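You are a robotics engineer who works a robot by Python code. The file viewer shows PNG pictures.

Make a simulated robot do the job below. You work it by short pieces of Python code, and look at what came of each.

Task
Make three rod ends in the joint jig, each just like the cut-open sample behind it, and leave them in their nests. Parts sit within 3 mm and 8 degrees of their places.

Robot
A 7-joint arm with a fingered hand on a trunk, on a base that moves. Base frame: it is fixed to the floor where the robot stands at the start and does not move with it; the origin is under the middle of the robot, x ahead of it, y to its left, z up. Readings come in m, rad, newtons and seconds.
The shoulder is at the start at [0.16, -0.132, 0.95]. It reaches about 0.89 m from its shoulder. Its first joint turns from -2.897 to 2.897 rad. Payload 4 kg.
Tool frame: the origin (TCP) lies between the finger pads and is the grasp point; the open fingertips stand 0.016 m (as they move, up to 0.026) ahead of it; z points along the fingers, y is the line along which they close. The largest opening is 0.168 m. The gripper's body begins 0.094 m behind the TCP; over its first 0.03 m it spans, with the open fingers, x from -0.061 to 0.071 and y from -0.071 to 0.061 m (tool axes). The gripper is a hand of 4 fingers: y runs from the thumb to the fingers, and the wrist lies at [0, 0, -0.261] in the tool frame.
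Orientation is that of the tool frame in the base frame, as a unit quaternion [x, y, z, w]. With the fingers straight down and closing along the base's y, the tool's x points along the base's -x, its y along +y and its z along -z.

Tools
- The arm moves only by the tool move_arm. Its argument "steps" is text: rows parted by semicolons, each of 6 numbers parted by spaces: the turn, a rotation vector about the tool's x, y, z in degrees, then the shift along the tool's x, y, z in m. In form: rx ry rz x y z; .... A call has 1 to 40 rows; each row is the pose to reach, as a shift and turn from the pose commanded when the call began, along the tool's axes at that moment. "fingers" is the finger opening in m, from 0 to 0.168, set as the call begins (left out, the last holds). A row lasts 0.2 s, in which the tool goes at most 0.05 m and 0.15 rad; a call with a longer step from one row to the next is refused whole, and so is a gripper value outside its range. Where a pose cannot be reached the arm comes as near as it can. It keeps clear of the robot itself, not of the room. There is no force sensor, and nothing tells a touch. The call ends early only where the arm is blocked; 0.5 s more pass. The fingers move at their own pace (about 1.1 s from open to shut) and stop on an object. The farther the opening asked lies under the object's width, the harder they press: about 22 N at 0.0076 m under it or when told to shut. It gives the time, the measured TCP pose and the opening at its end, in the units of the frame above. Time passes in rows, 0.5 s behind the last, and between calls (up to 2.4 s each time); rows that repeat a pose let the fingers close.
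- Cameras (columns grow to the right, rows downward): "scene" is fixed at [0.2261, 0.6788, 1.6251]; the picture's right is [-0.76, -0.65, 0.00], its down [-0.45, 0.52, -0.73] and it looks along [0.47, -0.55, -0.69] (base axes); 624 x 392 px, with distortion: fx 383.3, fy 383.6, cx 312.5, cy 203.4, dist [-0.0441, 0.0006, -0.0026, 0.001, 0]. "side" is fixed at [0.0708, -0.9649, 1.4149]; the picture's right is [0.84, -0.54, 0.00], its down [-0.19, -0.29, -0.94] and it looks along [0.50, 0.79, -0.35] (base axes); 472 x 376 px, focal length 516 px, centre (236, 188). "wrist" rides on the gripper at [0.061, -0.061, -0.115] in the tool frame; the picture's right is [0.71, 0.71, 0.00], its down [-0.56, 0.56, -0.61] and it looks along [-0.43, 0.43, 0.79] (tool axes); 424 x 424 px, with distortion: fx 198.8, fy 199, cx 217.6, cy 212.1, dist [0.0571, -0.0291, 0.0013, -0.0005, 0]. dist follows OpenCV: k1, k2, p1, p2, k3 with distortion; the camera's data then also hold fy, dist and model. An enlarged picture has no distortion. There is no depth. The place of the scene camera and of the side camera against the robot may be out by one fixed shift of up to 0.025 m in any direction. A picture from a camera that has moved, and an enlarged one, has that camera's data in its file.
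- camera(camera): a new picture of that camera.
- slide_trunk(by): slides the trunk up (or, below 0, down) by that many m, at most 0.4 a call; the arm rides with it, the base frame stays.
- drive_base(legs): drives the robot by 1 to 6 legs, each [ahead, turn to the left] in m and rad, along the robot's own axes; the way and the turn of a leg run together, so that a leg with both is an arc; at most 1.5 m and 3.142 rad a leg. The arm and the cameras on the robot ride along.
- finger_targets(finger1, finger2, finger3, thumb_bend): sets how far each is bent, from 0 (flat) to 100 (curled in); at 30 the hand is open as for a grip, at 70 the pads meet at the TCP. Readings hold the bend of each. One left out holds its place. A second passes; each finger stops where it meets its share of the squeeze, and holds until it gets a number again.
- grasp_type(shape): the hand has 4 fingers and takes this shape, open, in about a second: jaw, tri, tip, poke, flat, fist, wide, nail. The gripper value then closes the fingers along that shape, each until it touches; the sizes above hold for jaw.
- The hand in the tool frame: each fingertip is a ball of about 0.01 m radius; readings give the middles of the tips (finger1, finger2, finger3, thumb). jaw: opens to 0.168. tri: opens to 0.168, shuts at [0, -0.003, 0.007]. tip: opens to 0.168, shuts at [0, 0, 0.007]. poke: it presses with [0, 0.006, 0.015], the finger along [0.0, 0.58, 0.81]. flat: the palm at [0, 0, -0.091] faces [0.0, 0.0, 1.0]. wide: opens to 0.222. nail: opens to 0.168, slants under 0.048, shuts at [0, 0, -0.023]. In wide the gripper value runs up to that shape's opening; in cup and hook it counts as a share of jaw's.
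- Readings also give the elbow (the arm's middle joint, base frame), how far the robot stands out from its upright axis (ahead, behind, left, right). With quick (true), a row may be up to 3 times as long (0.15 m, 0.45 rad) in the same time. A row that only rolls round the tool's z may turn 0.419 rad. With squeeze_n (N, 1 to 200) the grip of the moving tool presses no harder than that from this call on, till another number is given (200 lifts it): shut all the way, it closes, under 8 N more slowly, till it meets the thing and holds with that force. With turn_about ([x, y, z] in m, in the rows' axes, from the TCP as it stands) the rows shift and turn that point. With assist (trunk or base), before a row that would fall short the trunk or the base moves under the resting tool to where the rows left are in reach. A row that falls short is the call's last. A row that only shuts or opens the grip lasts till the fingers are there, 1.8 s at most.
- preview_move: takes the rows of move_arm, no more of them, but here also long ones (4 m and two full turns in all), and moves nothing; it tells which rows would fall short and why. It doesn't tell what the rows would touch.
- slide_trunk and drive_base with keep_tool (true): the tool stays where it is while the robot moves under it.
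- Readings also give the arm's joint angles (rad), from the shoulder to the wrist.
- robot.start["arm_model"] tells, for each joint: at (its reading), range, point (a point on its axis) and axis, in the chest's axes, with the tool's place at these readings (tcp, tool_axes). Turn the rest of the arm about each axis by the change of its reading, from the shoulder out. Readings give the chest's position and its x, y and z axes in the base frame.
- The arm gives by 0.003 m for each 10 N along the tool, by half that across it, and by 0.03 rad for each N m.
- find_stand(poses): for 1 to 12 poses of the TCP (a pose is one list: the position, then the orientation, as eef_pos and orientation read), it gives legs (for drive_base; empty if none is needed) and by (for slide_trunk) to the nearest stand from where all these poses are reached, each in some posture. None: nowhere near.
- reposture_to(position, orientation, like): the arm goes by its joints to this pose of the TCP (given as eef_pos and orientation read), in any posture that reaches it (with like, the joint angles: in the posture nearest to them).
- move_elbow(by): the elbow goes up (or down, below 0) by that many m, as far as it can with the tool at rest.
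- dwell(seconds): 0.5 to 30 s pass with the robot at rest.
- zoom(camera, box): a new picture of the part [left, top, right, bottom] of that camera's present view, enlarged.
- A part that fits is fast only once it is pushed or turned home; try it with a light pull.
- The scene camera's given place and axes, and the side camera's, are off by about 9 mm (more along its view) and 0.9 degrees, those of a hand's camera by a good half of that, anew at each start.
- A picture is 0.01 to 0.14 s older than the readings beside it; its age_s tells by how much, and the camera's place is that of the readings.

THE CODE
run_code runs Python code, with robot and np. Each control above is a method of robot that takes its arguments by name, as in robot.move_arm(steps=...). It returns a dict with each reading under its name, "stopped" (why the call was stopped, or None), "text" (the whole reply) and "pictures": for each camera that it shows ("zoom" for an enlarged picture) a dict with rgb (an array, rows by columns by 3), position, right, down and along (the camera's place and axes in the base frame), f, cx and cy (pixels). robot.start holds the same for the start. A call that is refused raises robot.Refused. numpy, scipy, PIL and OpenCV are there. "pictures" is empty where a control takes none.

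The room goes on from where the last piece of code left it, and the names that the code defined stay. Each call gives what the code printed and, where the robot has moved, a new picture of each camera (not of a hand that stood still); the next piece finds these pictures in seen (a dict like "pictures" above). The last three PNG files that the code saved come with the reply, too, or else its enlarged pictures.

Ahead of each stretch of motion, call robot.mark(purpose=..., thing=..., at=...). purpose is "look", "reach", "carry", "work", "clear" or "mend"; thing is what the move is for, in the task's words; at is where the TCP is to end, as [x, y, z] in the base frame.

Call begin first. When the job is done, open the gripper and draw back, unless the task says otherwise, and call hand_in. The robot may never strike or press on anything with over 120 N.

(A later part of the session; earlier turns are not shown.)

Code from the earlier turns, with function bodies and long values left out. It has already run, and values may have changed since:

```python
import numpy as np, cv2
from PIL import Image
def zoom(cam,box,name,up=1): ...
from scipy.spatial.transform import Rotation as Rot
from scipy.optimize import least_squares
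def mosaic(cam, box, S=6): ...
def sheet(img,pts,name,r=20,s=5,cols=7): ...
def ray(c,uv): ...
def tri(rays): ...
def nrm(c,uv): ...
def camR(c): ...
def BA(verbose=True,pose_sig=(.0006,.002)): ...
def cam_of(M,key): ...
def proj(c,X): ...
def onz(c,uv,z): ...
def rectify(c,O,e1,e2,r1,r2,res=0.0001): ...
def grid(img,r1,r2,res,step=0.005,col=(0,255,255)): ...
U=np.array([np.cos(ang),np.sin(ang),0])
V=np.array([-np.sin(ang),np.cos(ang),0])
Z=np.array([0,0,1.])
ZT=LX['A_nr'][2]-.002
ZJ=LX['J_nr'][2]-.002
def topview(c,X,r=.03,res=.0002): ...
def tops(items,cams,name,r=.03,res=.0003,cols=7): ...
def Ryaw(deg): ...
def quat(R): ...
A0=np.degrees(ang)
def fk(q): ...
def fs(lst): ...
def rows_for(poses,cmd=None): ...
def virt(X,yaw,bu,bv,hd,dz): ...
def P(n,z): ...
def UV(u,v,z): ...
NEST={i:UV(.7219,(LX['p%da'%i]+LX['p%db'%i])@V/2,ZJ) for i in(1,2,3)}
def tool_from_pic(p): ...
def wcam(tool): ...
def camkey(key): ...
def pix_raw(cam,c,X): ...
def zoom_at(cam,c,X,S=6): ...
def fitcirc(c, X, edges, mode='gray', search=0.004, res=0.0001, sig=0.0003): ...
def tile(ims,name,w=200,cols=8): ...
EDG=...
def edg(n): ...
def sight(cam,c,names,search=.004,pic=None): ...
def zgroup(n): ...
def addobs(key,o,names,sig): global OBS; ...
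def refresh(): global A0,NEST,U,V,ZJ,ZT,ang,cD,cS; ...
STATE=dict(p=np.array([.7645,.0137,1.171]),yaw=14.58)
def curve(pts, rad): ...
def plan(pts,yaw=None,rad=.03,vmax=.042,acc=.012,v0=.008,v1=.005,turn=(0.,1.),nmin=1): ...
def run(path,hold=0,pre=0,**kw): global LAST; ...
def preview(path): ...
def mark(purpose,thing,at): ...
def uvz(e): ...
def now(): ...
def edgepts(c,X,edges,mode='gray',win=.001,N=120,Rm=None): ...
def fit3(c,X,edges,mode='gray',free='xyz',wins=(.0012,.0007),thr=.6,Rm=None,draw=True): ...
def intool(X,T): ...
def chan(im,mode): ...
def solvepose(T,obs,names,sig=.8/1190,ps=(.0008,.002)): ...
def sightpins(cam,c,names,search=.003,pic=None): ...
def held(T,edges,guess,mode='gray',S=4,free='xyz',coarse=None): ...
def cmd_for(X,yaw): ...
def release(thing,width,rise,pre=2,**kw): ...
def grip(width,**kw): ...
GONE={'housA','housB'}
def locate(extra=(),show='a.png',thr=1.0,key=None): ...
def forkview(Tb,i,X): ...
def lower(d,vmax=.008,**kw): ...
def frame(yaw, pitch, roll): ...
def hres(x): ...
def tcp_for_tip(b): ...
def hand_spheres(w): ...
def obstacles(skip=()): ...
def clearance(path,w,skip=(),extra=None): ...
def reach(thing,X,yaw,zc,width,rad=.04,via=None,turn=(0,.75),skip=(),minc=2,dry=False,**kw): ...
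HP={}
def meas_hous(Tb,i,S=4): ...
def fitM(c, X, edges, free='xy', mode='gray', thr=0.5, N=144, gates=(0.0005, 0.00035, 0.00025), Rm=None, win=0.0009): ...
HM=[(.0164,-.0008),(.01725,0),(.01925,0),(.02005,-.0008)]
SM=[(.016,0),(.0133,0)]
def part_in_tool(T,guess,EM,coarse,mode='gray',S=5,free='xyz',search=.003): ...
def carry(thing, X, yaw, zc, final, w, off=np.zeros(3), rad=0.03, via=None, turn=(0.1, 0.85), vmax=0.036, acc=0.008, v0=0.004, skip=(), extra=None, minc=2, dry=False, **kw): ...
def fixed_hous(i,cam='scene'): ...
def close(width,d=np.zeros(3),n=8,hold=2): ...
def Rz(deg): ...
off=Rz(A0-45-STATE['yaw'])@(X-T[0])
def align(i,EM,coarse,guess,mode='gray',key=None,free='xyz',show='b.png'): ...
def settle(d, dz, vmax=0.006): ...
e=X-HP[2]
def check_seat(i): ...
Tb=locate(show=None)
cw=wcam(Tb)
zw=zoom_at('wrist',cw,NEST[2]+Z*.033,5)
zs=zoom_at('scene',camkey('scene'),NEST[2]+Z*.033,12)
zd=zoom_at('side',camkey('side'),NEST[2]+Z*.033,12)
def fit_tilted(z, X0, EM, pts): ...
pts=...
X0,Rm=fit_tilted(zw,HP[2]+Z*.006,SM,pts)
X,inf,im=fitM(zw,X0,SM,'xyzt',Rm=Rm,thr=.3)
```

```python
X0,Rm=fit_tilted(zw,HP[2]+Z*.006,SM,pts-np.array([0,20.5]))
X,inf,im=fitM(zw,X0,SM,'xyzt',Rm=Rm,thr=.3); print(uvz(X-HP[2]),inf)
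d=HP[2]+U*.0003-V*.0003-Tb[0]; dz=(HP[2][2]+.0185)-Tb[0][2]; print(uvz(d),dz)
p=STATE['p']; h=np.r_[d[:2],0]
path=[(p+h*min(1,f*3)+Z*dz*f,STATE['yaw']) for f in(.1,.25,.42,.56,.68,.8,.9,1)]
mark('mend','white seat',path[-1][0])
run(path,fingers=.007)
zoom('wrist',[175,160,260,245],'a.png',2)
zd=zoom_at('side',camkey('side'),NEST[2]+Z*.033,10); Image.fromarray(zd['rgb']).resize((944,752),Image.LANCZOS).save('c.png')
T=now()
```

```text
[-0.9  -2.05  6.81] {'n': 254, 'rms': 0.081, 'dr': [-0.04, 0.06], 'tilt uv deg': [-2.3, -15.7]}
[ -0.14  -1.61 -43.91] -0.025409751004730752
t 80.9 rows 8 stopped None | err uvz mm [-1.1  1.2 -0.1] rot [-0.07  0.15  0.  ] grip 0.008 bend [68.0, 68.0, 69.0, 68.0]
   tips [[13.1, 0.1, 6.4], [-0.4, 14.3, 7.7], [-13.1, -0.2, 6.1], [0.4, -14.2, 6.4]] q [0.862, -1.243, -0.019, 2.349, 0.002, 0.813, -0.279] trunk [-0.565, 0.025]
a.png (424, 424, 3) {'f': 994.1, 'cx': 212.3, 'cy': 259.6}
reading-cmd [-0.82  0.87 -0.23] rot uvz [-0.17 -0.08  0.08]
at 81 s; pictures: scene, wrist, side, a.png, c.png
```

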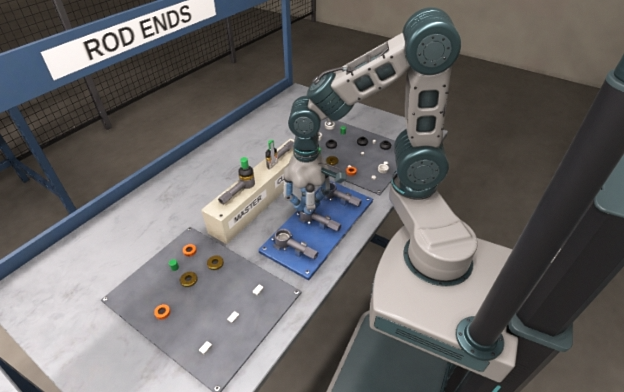

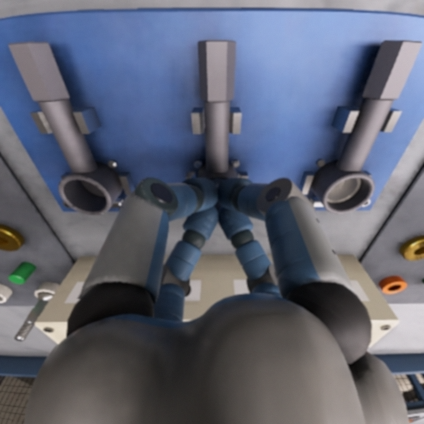

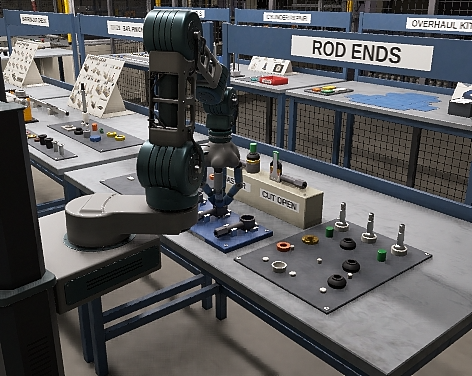

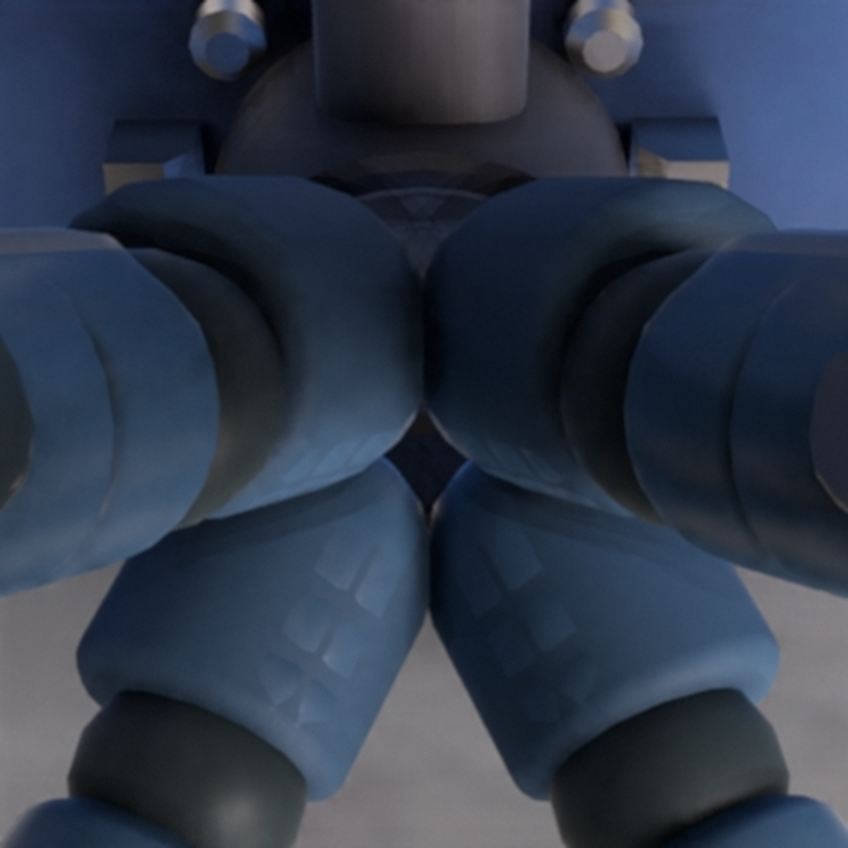

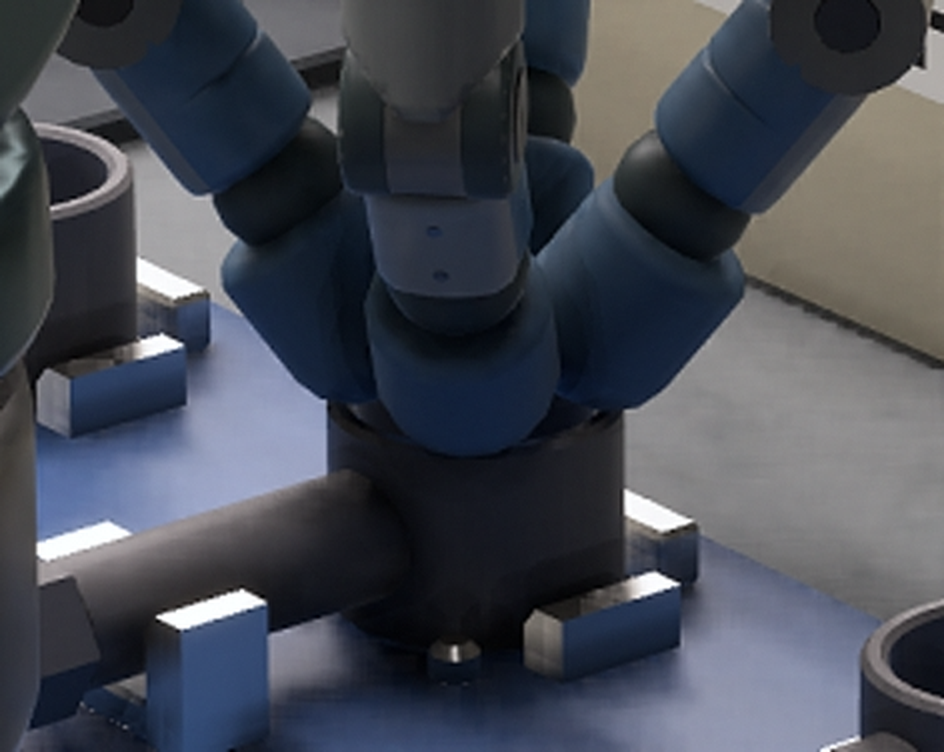

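```python
top=STATE['p']+Z*.026; mark('clear','white seat',top)
run(plan([top],vmax=.02,acc=.008,v0=.006,v1=.008),fingers=.044)
Tb=locate(show=None); cw=wcam(Tb)
zw=zoom_at('wrist',cw,NEST[2]+Z*.028,5); Image.fromarray(zw['rgb']).resize((848,848),Image.LANCZOS).save('a.png')
zd=zoom_at('side',camkey('side'),NEST[2]+Z*.033,10); Image.fromarray(zd['rgb']).resize((944,752),Image.LANCZOS).save('c.png')
```

```text
t 81.9 rows 3 stopped None | err uvz mm [-2.3  0.3  0.3] rot [-0.11  0.04  0.  ] grip 0.0443 bend [60.0, 60.0, 59.0, 59.0]
   tips [[31.8, 0.4, 7.4], [0.5, 31.0, 6.8], [-32.4, -0.4, 5.7], [-0.2, -31.1, 6.1]] q [0.86, -1.241, -0.086, 2.309, 0.002, 0.92, -0.279] trunk [-0.565, 0.025]
reading-cmd [-0.2   2.01  2.05] rot uvz [-0.02 -0.13  0.08]
pose fit: res {'J_fl': 0.0, 'J_nl': 0.8, 'J_nr': 1.0, 'S_l': 0.7, 'ringA': 0.5, 'coverA': 1.0, 'p1b': 1.6, 'p2a': 0.4, 'p3a': 1.3} true-cmd [-1.71  0.82  0.71] drot [-0.05  0.06 -0.08]
at 82 s; pictures: scene, wrist, side, a.png, c.png
```

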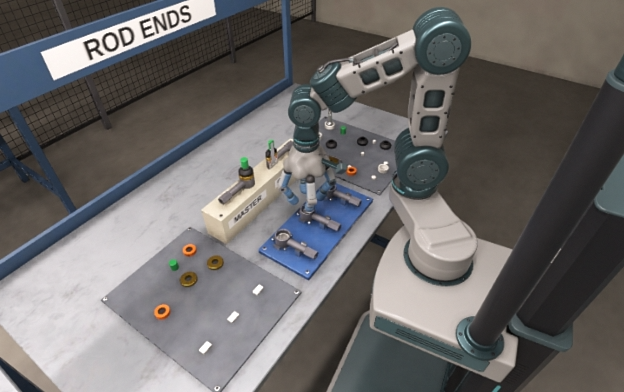

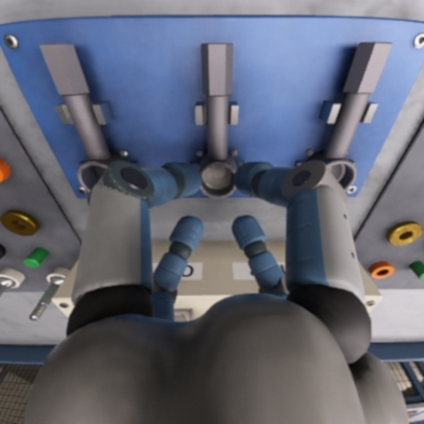

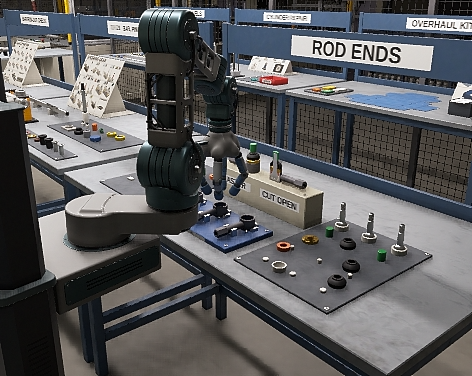

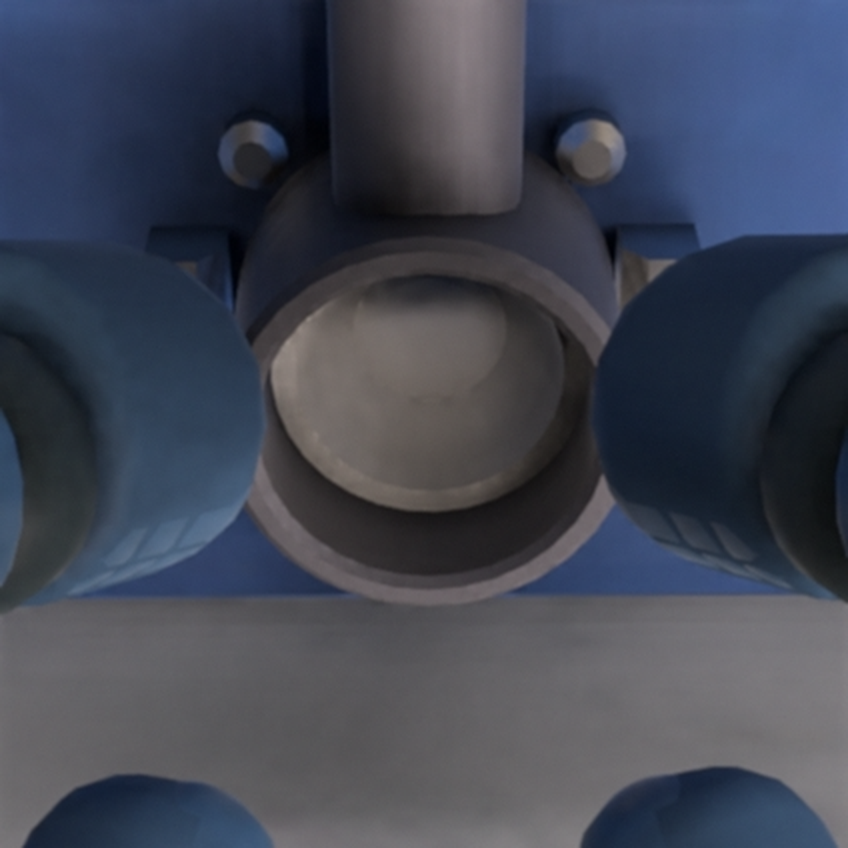

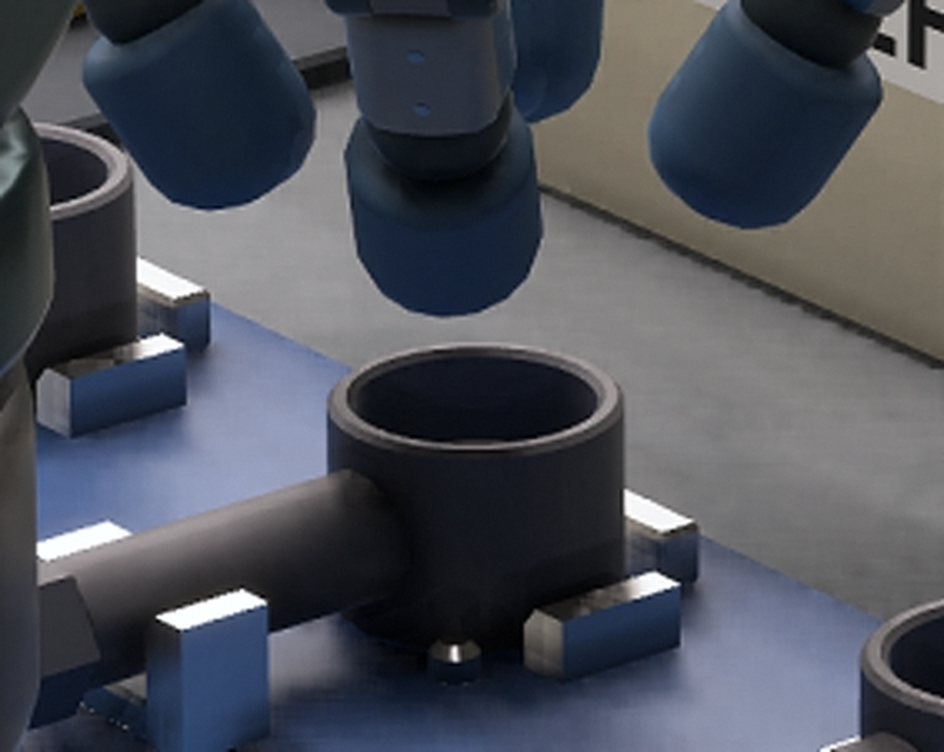

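```python
check_seat(2)
reach('white seat',P('seatC',ZT+.0180),A0-34,ZT+.080,.043,skip=['seatC'])
T=now(); X,im=part_in_tool(T,-Z*.0052,SM,EDG['seat'][0]); Image.fromarray(im).save('b.png')
```

```text
reading-cmd [-0.2   2.01  2.05] rot uvz [-0.02 -0.13  0.08]
pose fit: res {'J_fl': 0.0, 'J_nl': 0.8, 'J_nr': 1.0, 'S_l': 0.7, 'ringA': 0.4, 'coverA': 1.0, 'p1b': 1.5, 'p2a': 0.3, 'p3a': 1.3} true-cmd [-1.71  0.82  0.71] drot [-0.04  0.06 -0.08]
housing now vs known [-0.01  0.    0.  ] {'n': 517, 'rms': 0.112, 'dr': [-0.06, 0.05, -0.1, -0.07]}
seat top vs rim [ -0.44   0.31 -11.8 ] {'n': 255, 'rms': 0.089, 'dr': [-0.03, 0.07]}
clearance [('w2', 8.6), ('w1', 9.3), ('nest3', 26.8)] 12 every row is in reach
t 84.6 rows 12 stopped None | err uvz mm [-1.3  0.   0.8] rot [ 0.14  0.09 -0.25] grip 0.0443 bend [60.0, 60.0, 60.0, 59.0]
   tips [[31.8, 0.4, 7.4], [0.5, 31.0, 6.8], [-30.8, 0.0, 5.4], [-0.2, -31.1, 6.1]] q [1.494, -0.881, 0.117, 2.354, -0.002, 0.67, -1.457] trunk [-0.565, 0.025]
reading-cmd [-1.62  0.84  0.5 ] rot uvz [ 0.04 -0.04 -0.2 ]
in tool [ 0.22  0.18 -5.26] {'n': 273, 'rms': 0.054, 'dr': [-0.03, 0.03]}
at 85 s; pictures: scene, wrist, side, a.png, b.png
```

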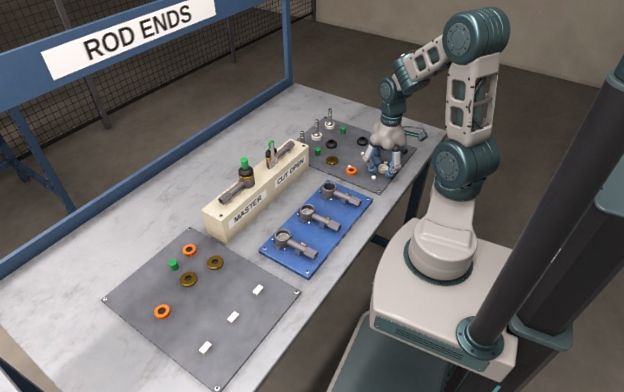

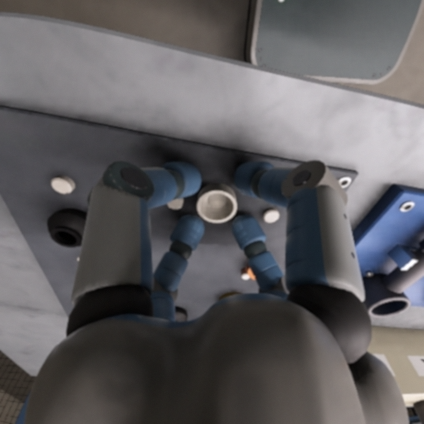

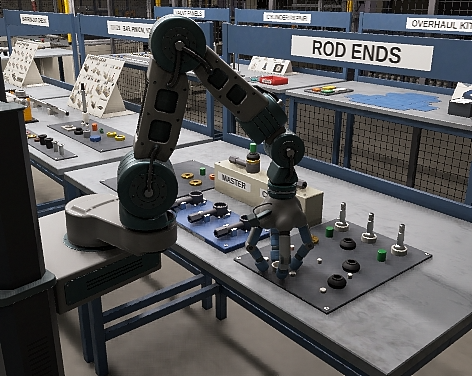

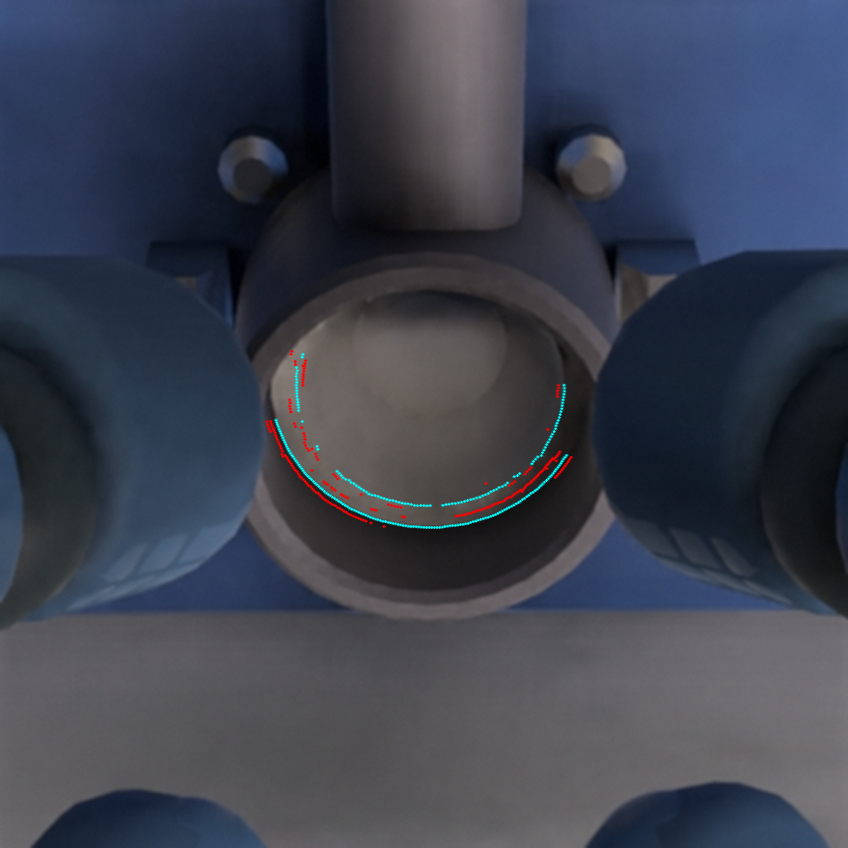

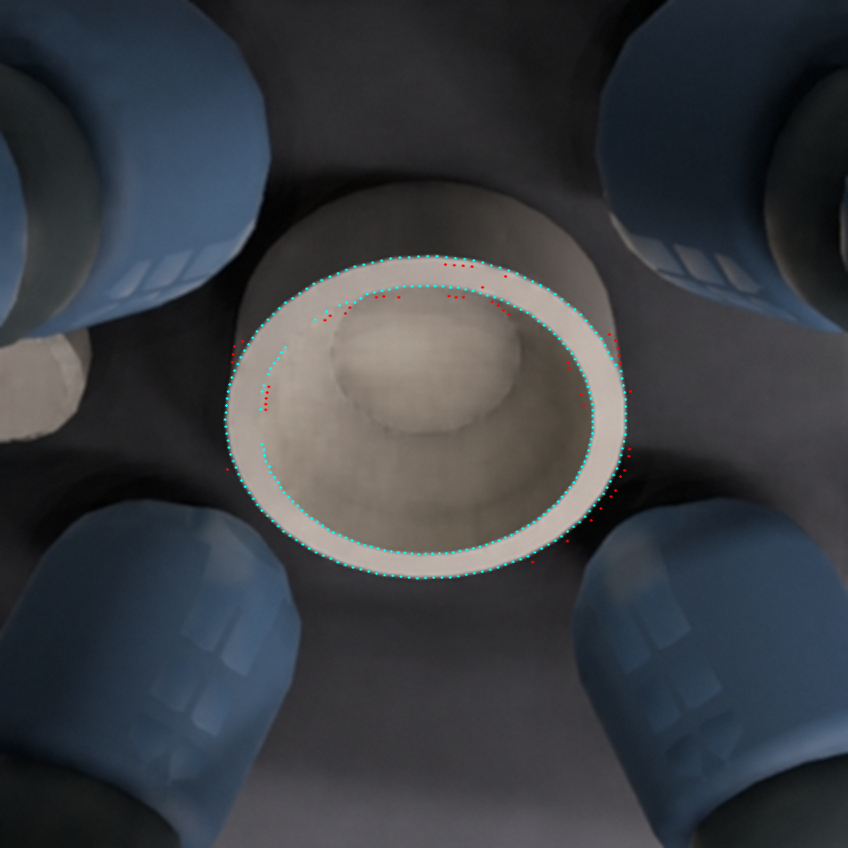

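```python
run([(STATE['p'],STATE['yaw'])],fingers=.022,squeeze_n=4)
T=now(); X,im=part_in_tool(T,-Z*.0042,SM,EDG['seat'][0],free='xyzt'); Image.fromarray(im).save('c.png')
```

```text
t 85.5 rows 1 stopped None | err uvz mm [-1.   0.3  0.4] rot [ 0.    0.   -0.25] grip 0.0322 bend [64.0, 64.0, 64.0, 62.0]
   tips [[23.1, -0.3, 6.3], [0.6, 22.4, 6.1], [-23.7, 0.1, 5.9], [1.1, -23.9, 6.8]] q [1.492, -0.883, 0.115, 2.358, 0.002, 0.668, -1.456] trunk [-0.565, 0.025]
reading-cmd [-1.18  0.86  0.13] rot uvz [ 0.02 -0.06 -0.18]
in tool [-0.53 -0.05 -4.52] {'n': 243, 'rms': 0.07, 'dr': [-0.04, 0.03], 'tilt uv deg': [0.1, -0.0]}
at 86 s; pictures: scene, wrist, side, c.png
```

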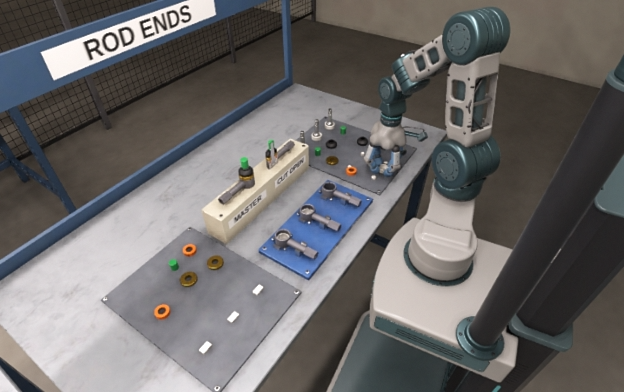

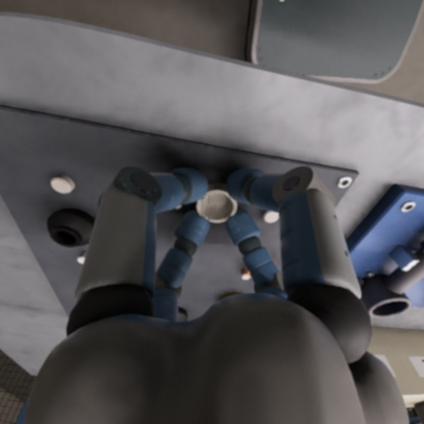

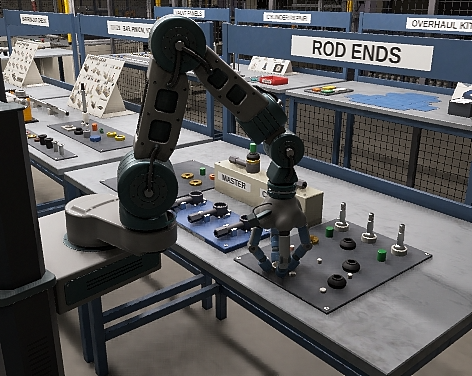

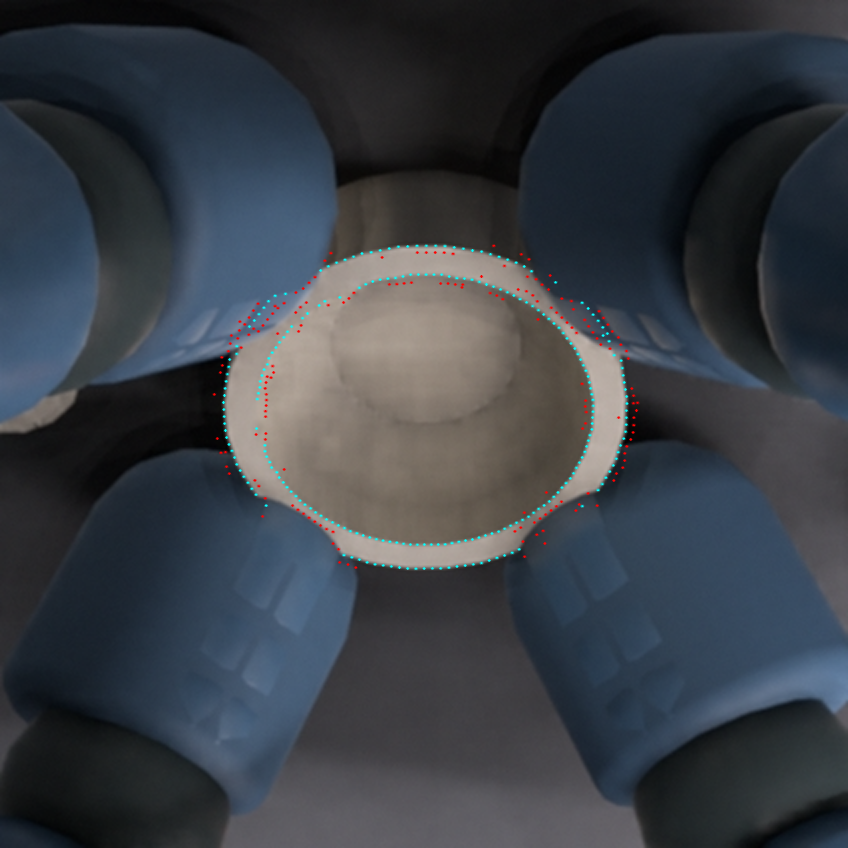

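```python
off=Rz(A0-45-STATE['yaw'])@(X-T[0]); GONE.add('seatC')
carry('white seat',np.r_[HP[3][:2],ZJ+.030+.011+.013-off[2]],A0-45,ZJ+.080,NEST[3]+Z*.044,.030,off)
Tb,X=align(3,SM,EDG['seat'][0],off,key='s16',free='xyzt')
```

```text
clearance [('w2', 7.9), ('w1', 11.4), ('nest3', 11.6)] 12 every row is in reach
t 88.3 rows 12 stopped None | err uvz mm [-0.   0.5 -0.3] rot [-0.25 -0.03  0.26] grip 0.0321 bend [64.0, 64.0, 64.0, 62.0]
   tips [[23.1, -0.3, 6.3], [0.6, 22.4, 6.1], [-22.7, 0.1, 6.3], [1.1, -23.9, 6.8]] q [1.051, -1.082, -0.068, 2.365, 0.005, 0.843, -0.635] trunk [-0.565, 0.025]
reading-cmd [-0.09 -0.   -0.46] rot uvz [-0.27 -0.14  0.19]
pose fit: res {'J_nr': 0.3, 'B_nl': 0.1, 'ringC': 0.1, 'bootA': 0.5, 'p2b': 0.7, 'p3a': 0.4} true-cmd [-0.7   0.62 -0.25] drot [0.02 0.06 0.05]
in tool [-0.17  0.02 -4.99] {'n': 240, 'rms': 0.078, 'dr': [-0.04, 0.03], 'tilt uv deg': [-0.6, -0.0]}
housing now vs known [-0.15 -0.28  0.  ] {'n': 187, 'rms': 0.135, 'dr': [-0.08, 0.15, -0.14, -0.01]}
part vs known housing [ 0.96  0.29 23.08]
at 88 s; pictures: scene, wrist, side, a.png, b.png
```

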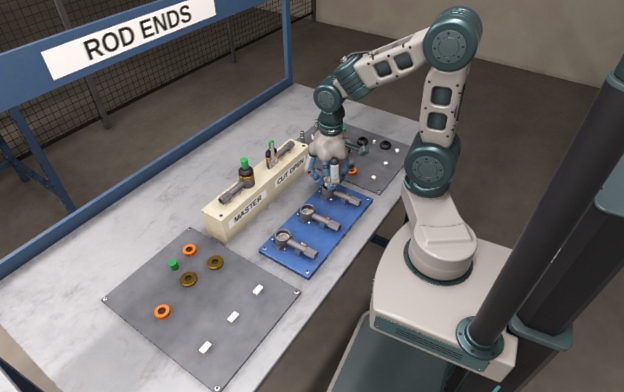

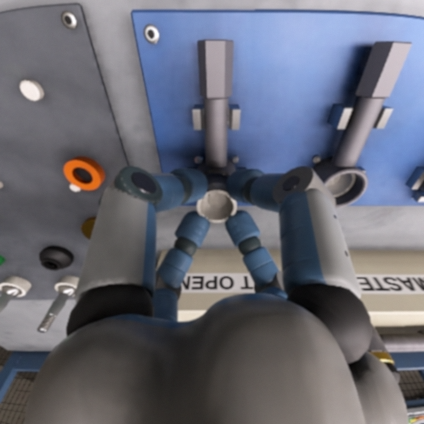

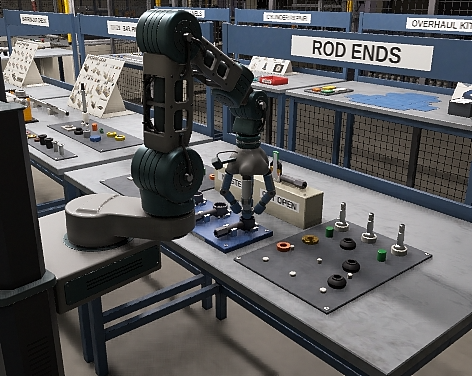

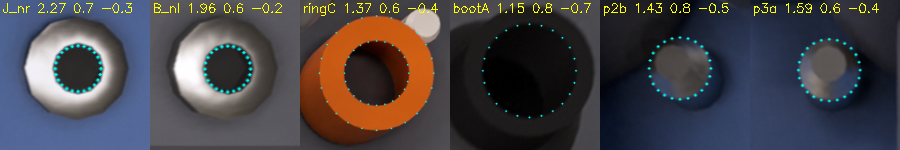

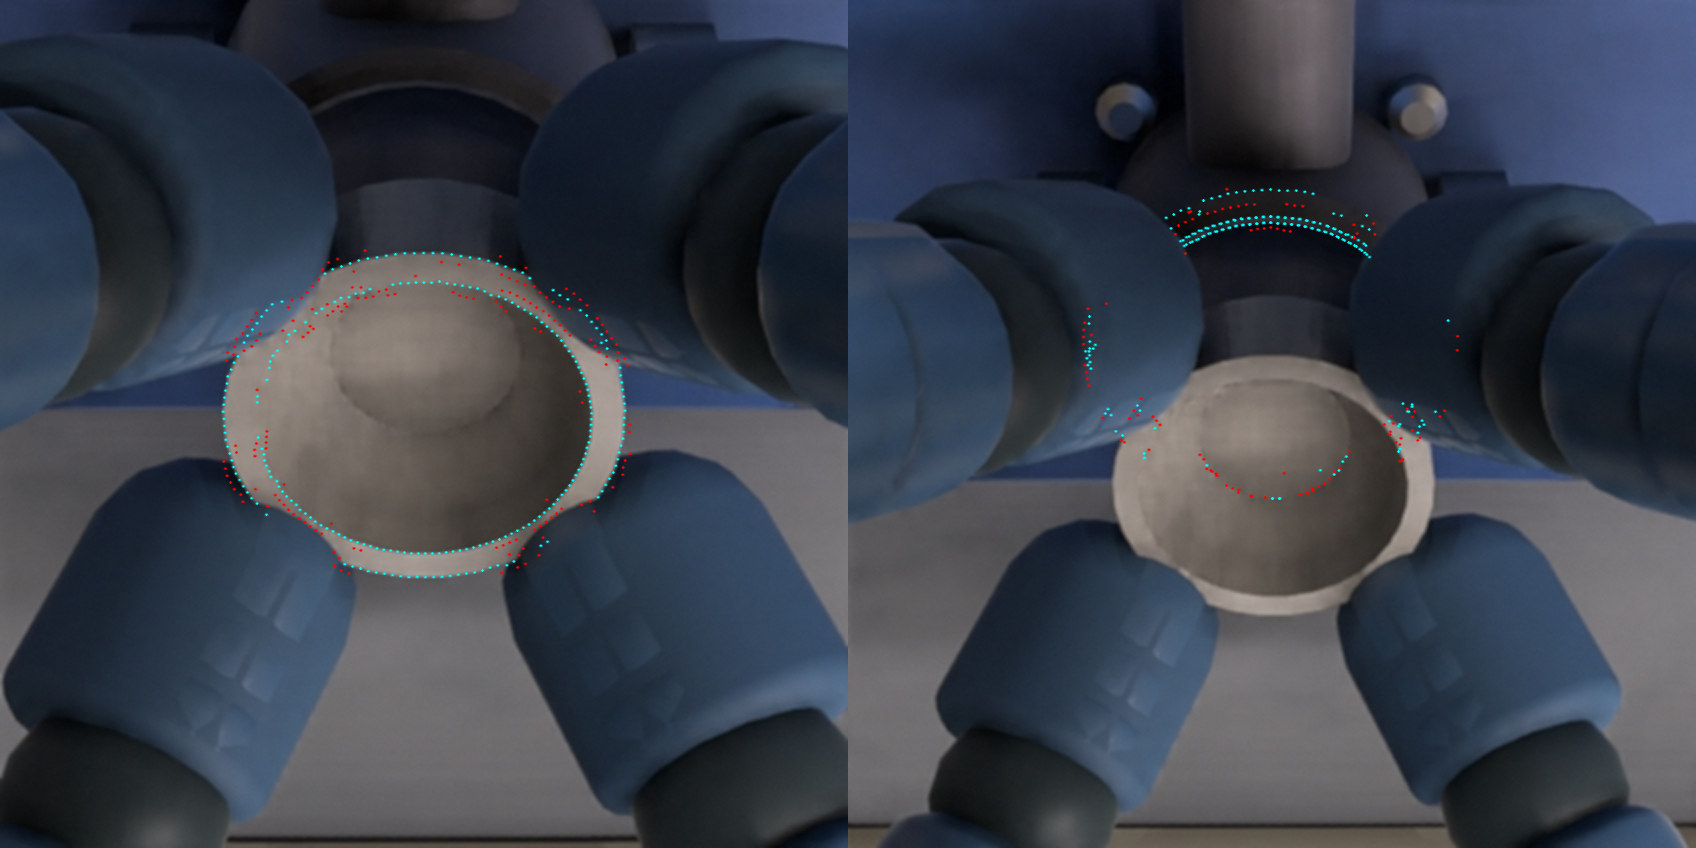

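```python
e=X-HP[3]+U*.0000+V*.0001
settle(-e,-(e[2]-.0098))
Tb,X=align(3,SM,EDG['seat'][0],off,free='xyzt')
```

```text
t 89.4 rows 4 stopped None | err uvz mm [-0.7 -0.2 -0.2] rot [-0.15 -0.07  0.26] grip 0.0321 bend [64.0, 64.0, 64.0, 62.0]
   tips [[23.1, -0.3, 6.3], [0.6, 22.4, 6.1], [-22.7, 0.1, 6.3], [1.1, -23.9, 6.8]] q [1.051, -1.079, -0.04, 2.388, 0.003, 0.792, -0.637] trunk [-0.565, 0.025]
reading-cmd [ 0.63  0.96 -0.92] rot uvz [-0.12 -0.12  0.29]
pose fit: res {'J_nr': 0.1, 'B_nl': 0.1, 'ringC': 0.4, 'bootA': 0.2, 'p2b': 0.6, 'p3a': 0.7} true-cmd [-0.94  0.49  0.52] drot [-0.05 -0.01 -0.02]
in tool [-0.28  0.01 -4.85] {'n': 245, 'rms': 0.078, 'dr': [-0.04, 0.02], 'tilt uv deg': [-0.6, -0.2]}
housing now vs known [0.24 0.13 0.  ] {'n': 215, 'rms': 0.132, 'dr': [-0.09, 0.06, -0.05, 0.03]}
part vs known housing [-0.35 -0.23 10.72]
at 89 s; pictures: scene, wrist, side, a.png, b.png
```

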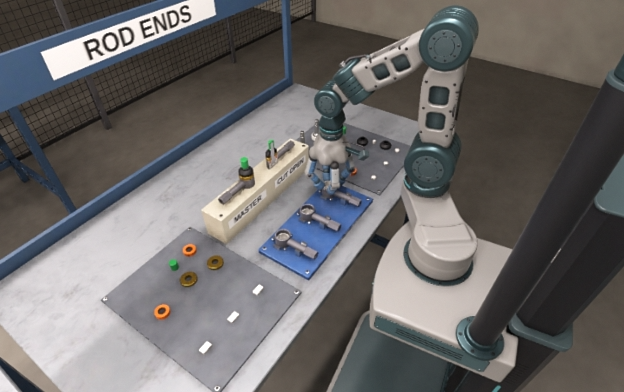

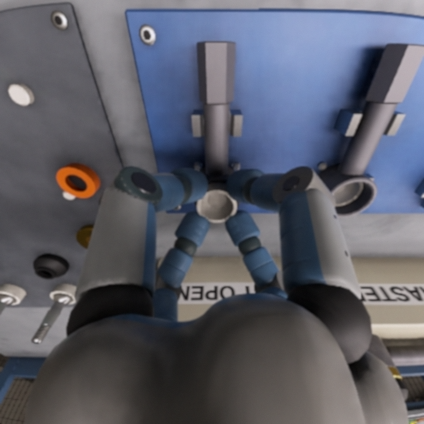

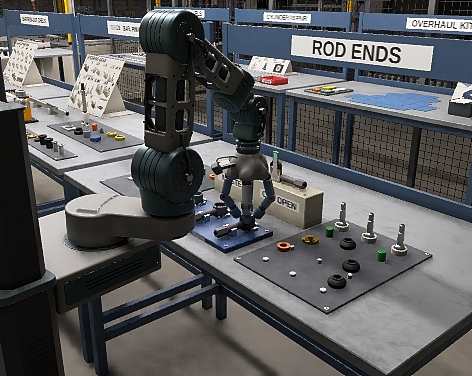

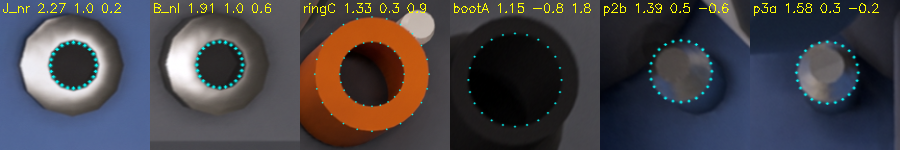

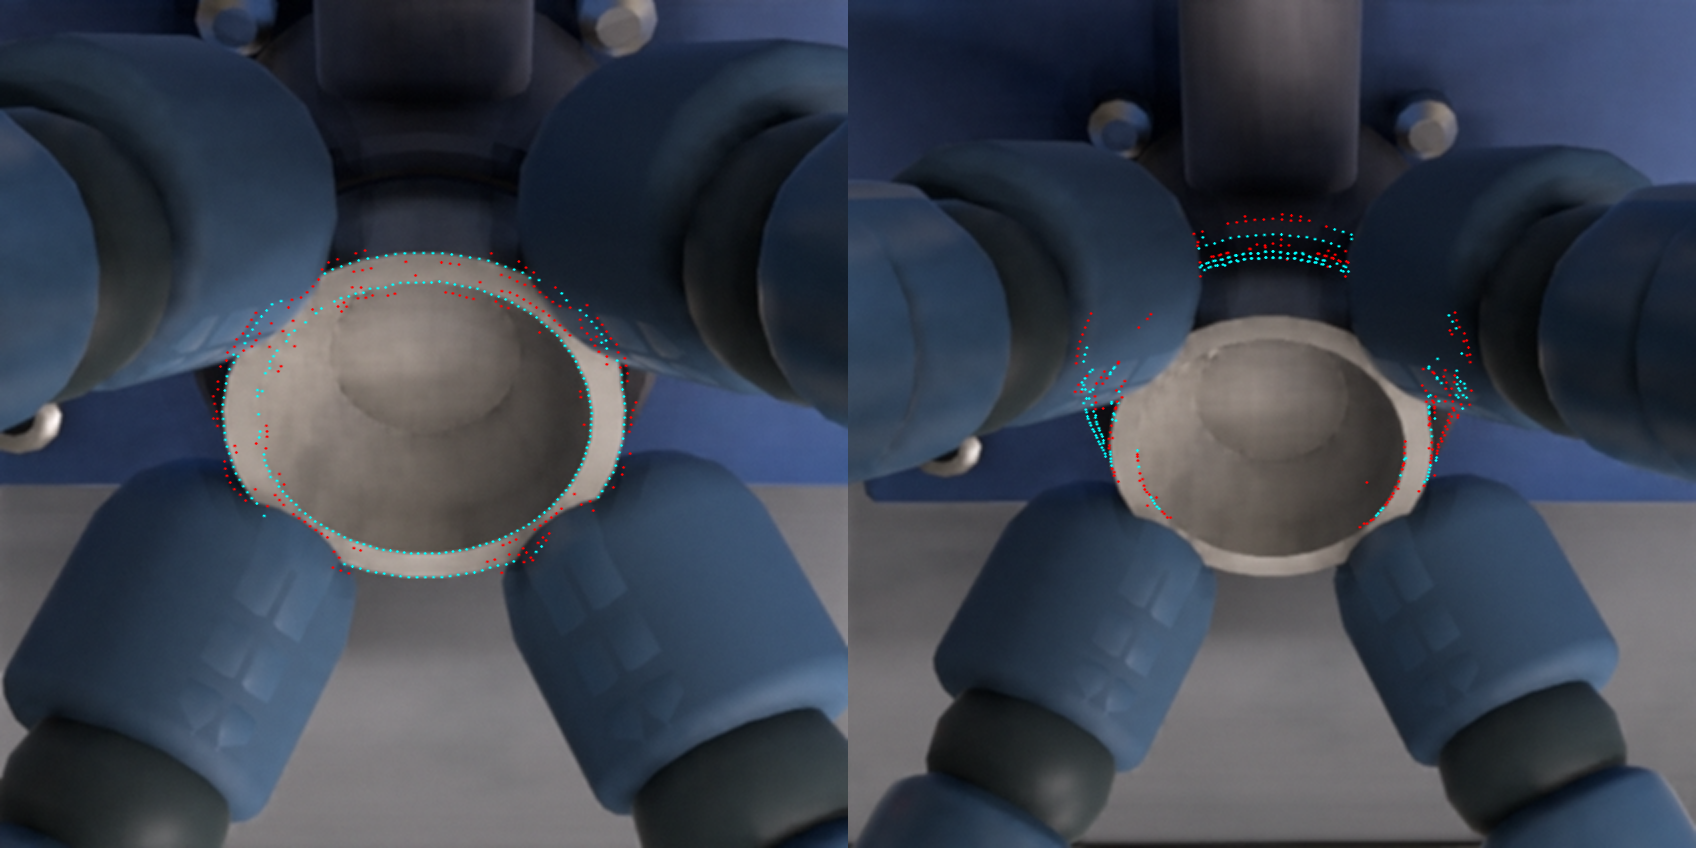

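```python
release('white seat',.035,.032); check_seat(3)
```

```text
t 90.9 rows 5 stopped None | err uvz mm [-0.8  0.1 -0.4] rot [-0.15 -0.07  0.26] grip 0.0337 bend [63.0, 63.0, 63.0, 62.0]
   tips [[25.4, -0.1, 5.8], [0.2, 24.4, 5.5], [-24.2, -0.1, 6.1], [0.0, -26.0, 6.6]] q [1.047, -1.079, -0.122, 2.34, 0.005, 0.922, -0.635] trunk [-0.565, 0.025]
reading-cmd [-0.71  1.16  0.77] rot uvz [-0.1  -0.18  0.14]
pose fit: res {'J_nr': 0.6, 'B_nl': 0.2, 'ringC': 0.4, 'bootA': 0.6, 'p1b': 0.3, 'p2b': 0.3, 'p3a': 0.6, 'p3b': 1.9} true-cmd [-1.59  1.28  0.55] drot [-0.08 -0.05  0.1 ]
housing now vs known [-0.04 -0.1   0.  ] {'n': 244, 'rms': 0.104, 'dr': [-0.05, 0.11, -0.23, 0.01]}
seat top vs rim [  2.71   0.37 -18.22] {'n': 94, 'rms': 0.141, 'dr': [0.01, -0.03]}
at 91 s; pictures: scene, wrist, side, a.png
```

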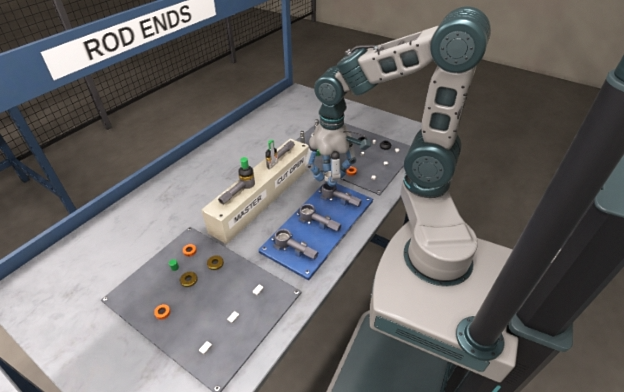

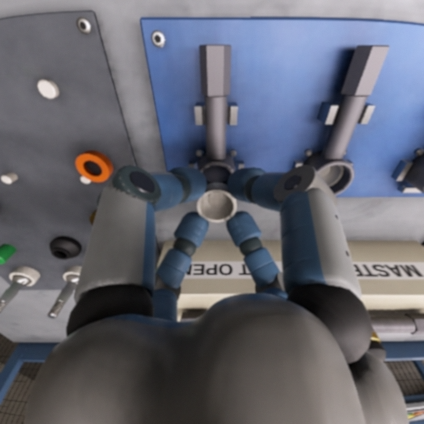

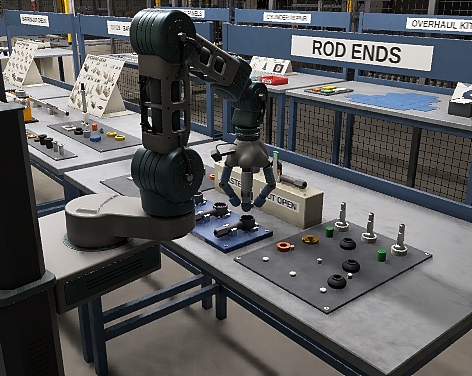

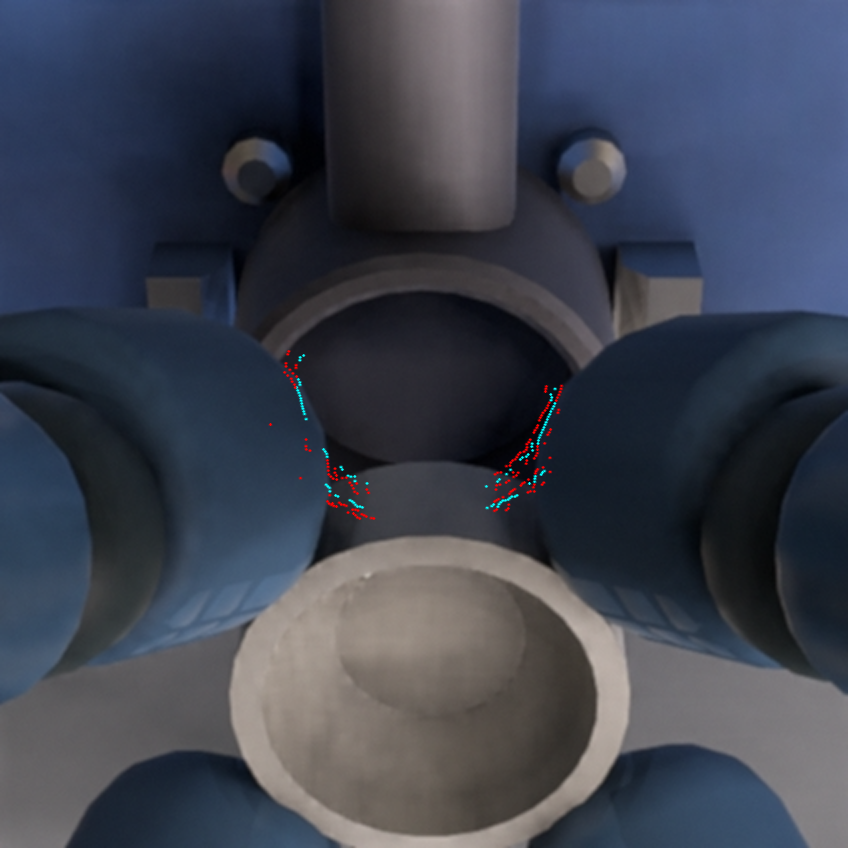

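```python
Tb,X=align(3,SM,EDG['seat'][0],off,free='xyzt',show='c.png')
e=X-HP[3]
mark('mend','white seat',STATE['p']-Z*(e[2]-.0098))
settle(-e+U*.0002,-(e[2]-.0096),vmax=.008)
Tb,X=align(3,SM,EDG['seat'][0],off,free='xyzt')
```

```text
reading-cmd [-0.71  1.16  0.77] rot uvz [-0.1  -0.18  0.14]
pose fit: res {'J_nr': 0.6, 'B_nl': 0.2, 'ringC': 0.4, 'bootA': 0.6, 'p1b': 0.4, 'p2b': 0.3, 'p3a': 0.6, 'p3b': 1.7} true-cmd [-1.58  1.27  0.56] drot [-0.07 -0.05  0.1 ]
in tool [ 0.02  0.09 -5.56] {'n': 264, 'rms': 0.084, 'dr': [-0.05, 0.04], 'tilt uv deg': [-0.6, -0.0]}
housing now vs known [ 0.03 -0.02  0.  ] {'n': 233, 'rms': 0.118, 'dr': [-0.04, 0.14, -0.21, 0.04]}
part vs known housing [-0.65  0.73 42.05]
t 92.3 rows 6 stopped None | err uvz mm [-1.3  0.8  0.2] rot [-0.18 -0.18  0.26] grip 0.0333 bend [63.0, 63.0, 63.0, 62.0]
   tips [[25.4, -0.1, 5.8], [0.2, 24.4, 5.5], [-24.2, -0.1, 6.1], [0.0, -26.0, 6.6]] q [1.042, -1.065, -0.04, 2.388, 0.003, 0.792, -0.644] trunk [-0.565, 0.025]
reading-cmd [-1.2   1.12  1.45] rot uvz [-0.09 -0.07  0.27]
pose fit: res {'J_nr': 0.3, 'B_nl': 0.1, 'ringC': 0.3, 'bootA': 0.3, 'p2b': 0.5, 'p3a': 0.3} true-cmd [-0.89  0.54  1.09] drot [-0.06 -0.04 -0.01]
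in tool [-0.46  0.2  -4.32] {'n': 230, 'rms': 0.08, 'dr': [-0.02, 0.02], 'tilt uv deg': [-3.3, 1.6]}
housing now vs known [-0.13  0.05  0.  ] {'n': 218, 'rms': 0.131, 'dr': [0.0, -0.01, -0.08, -0.05]}
part vs known housing [ 0.41 -0.63 11.38]
at 92 s; pictures: scene, wrist, side, c.png, a.png, b.png
```

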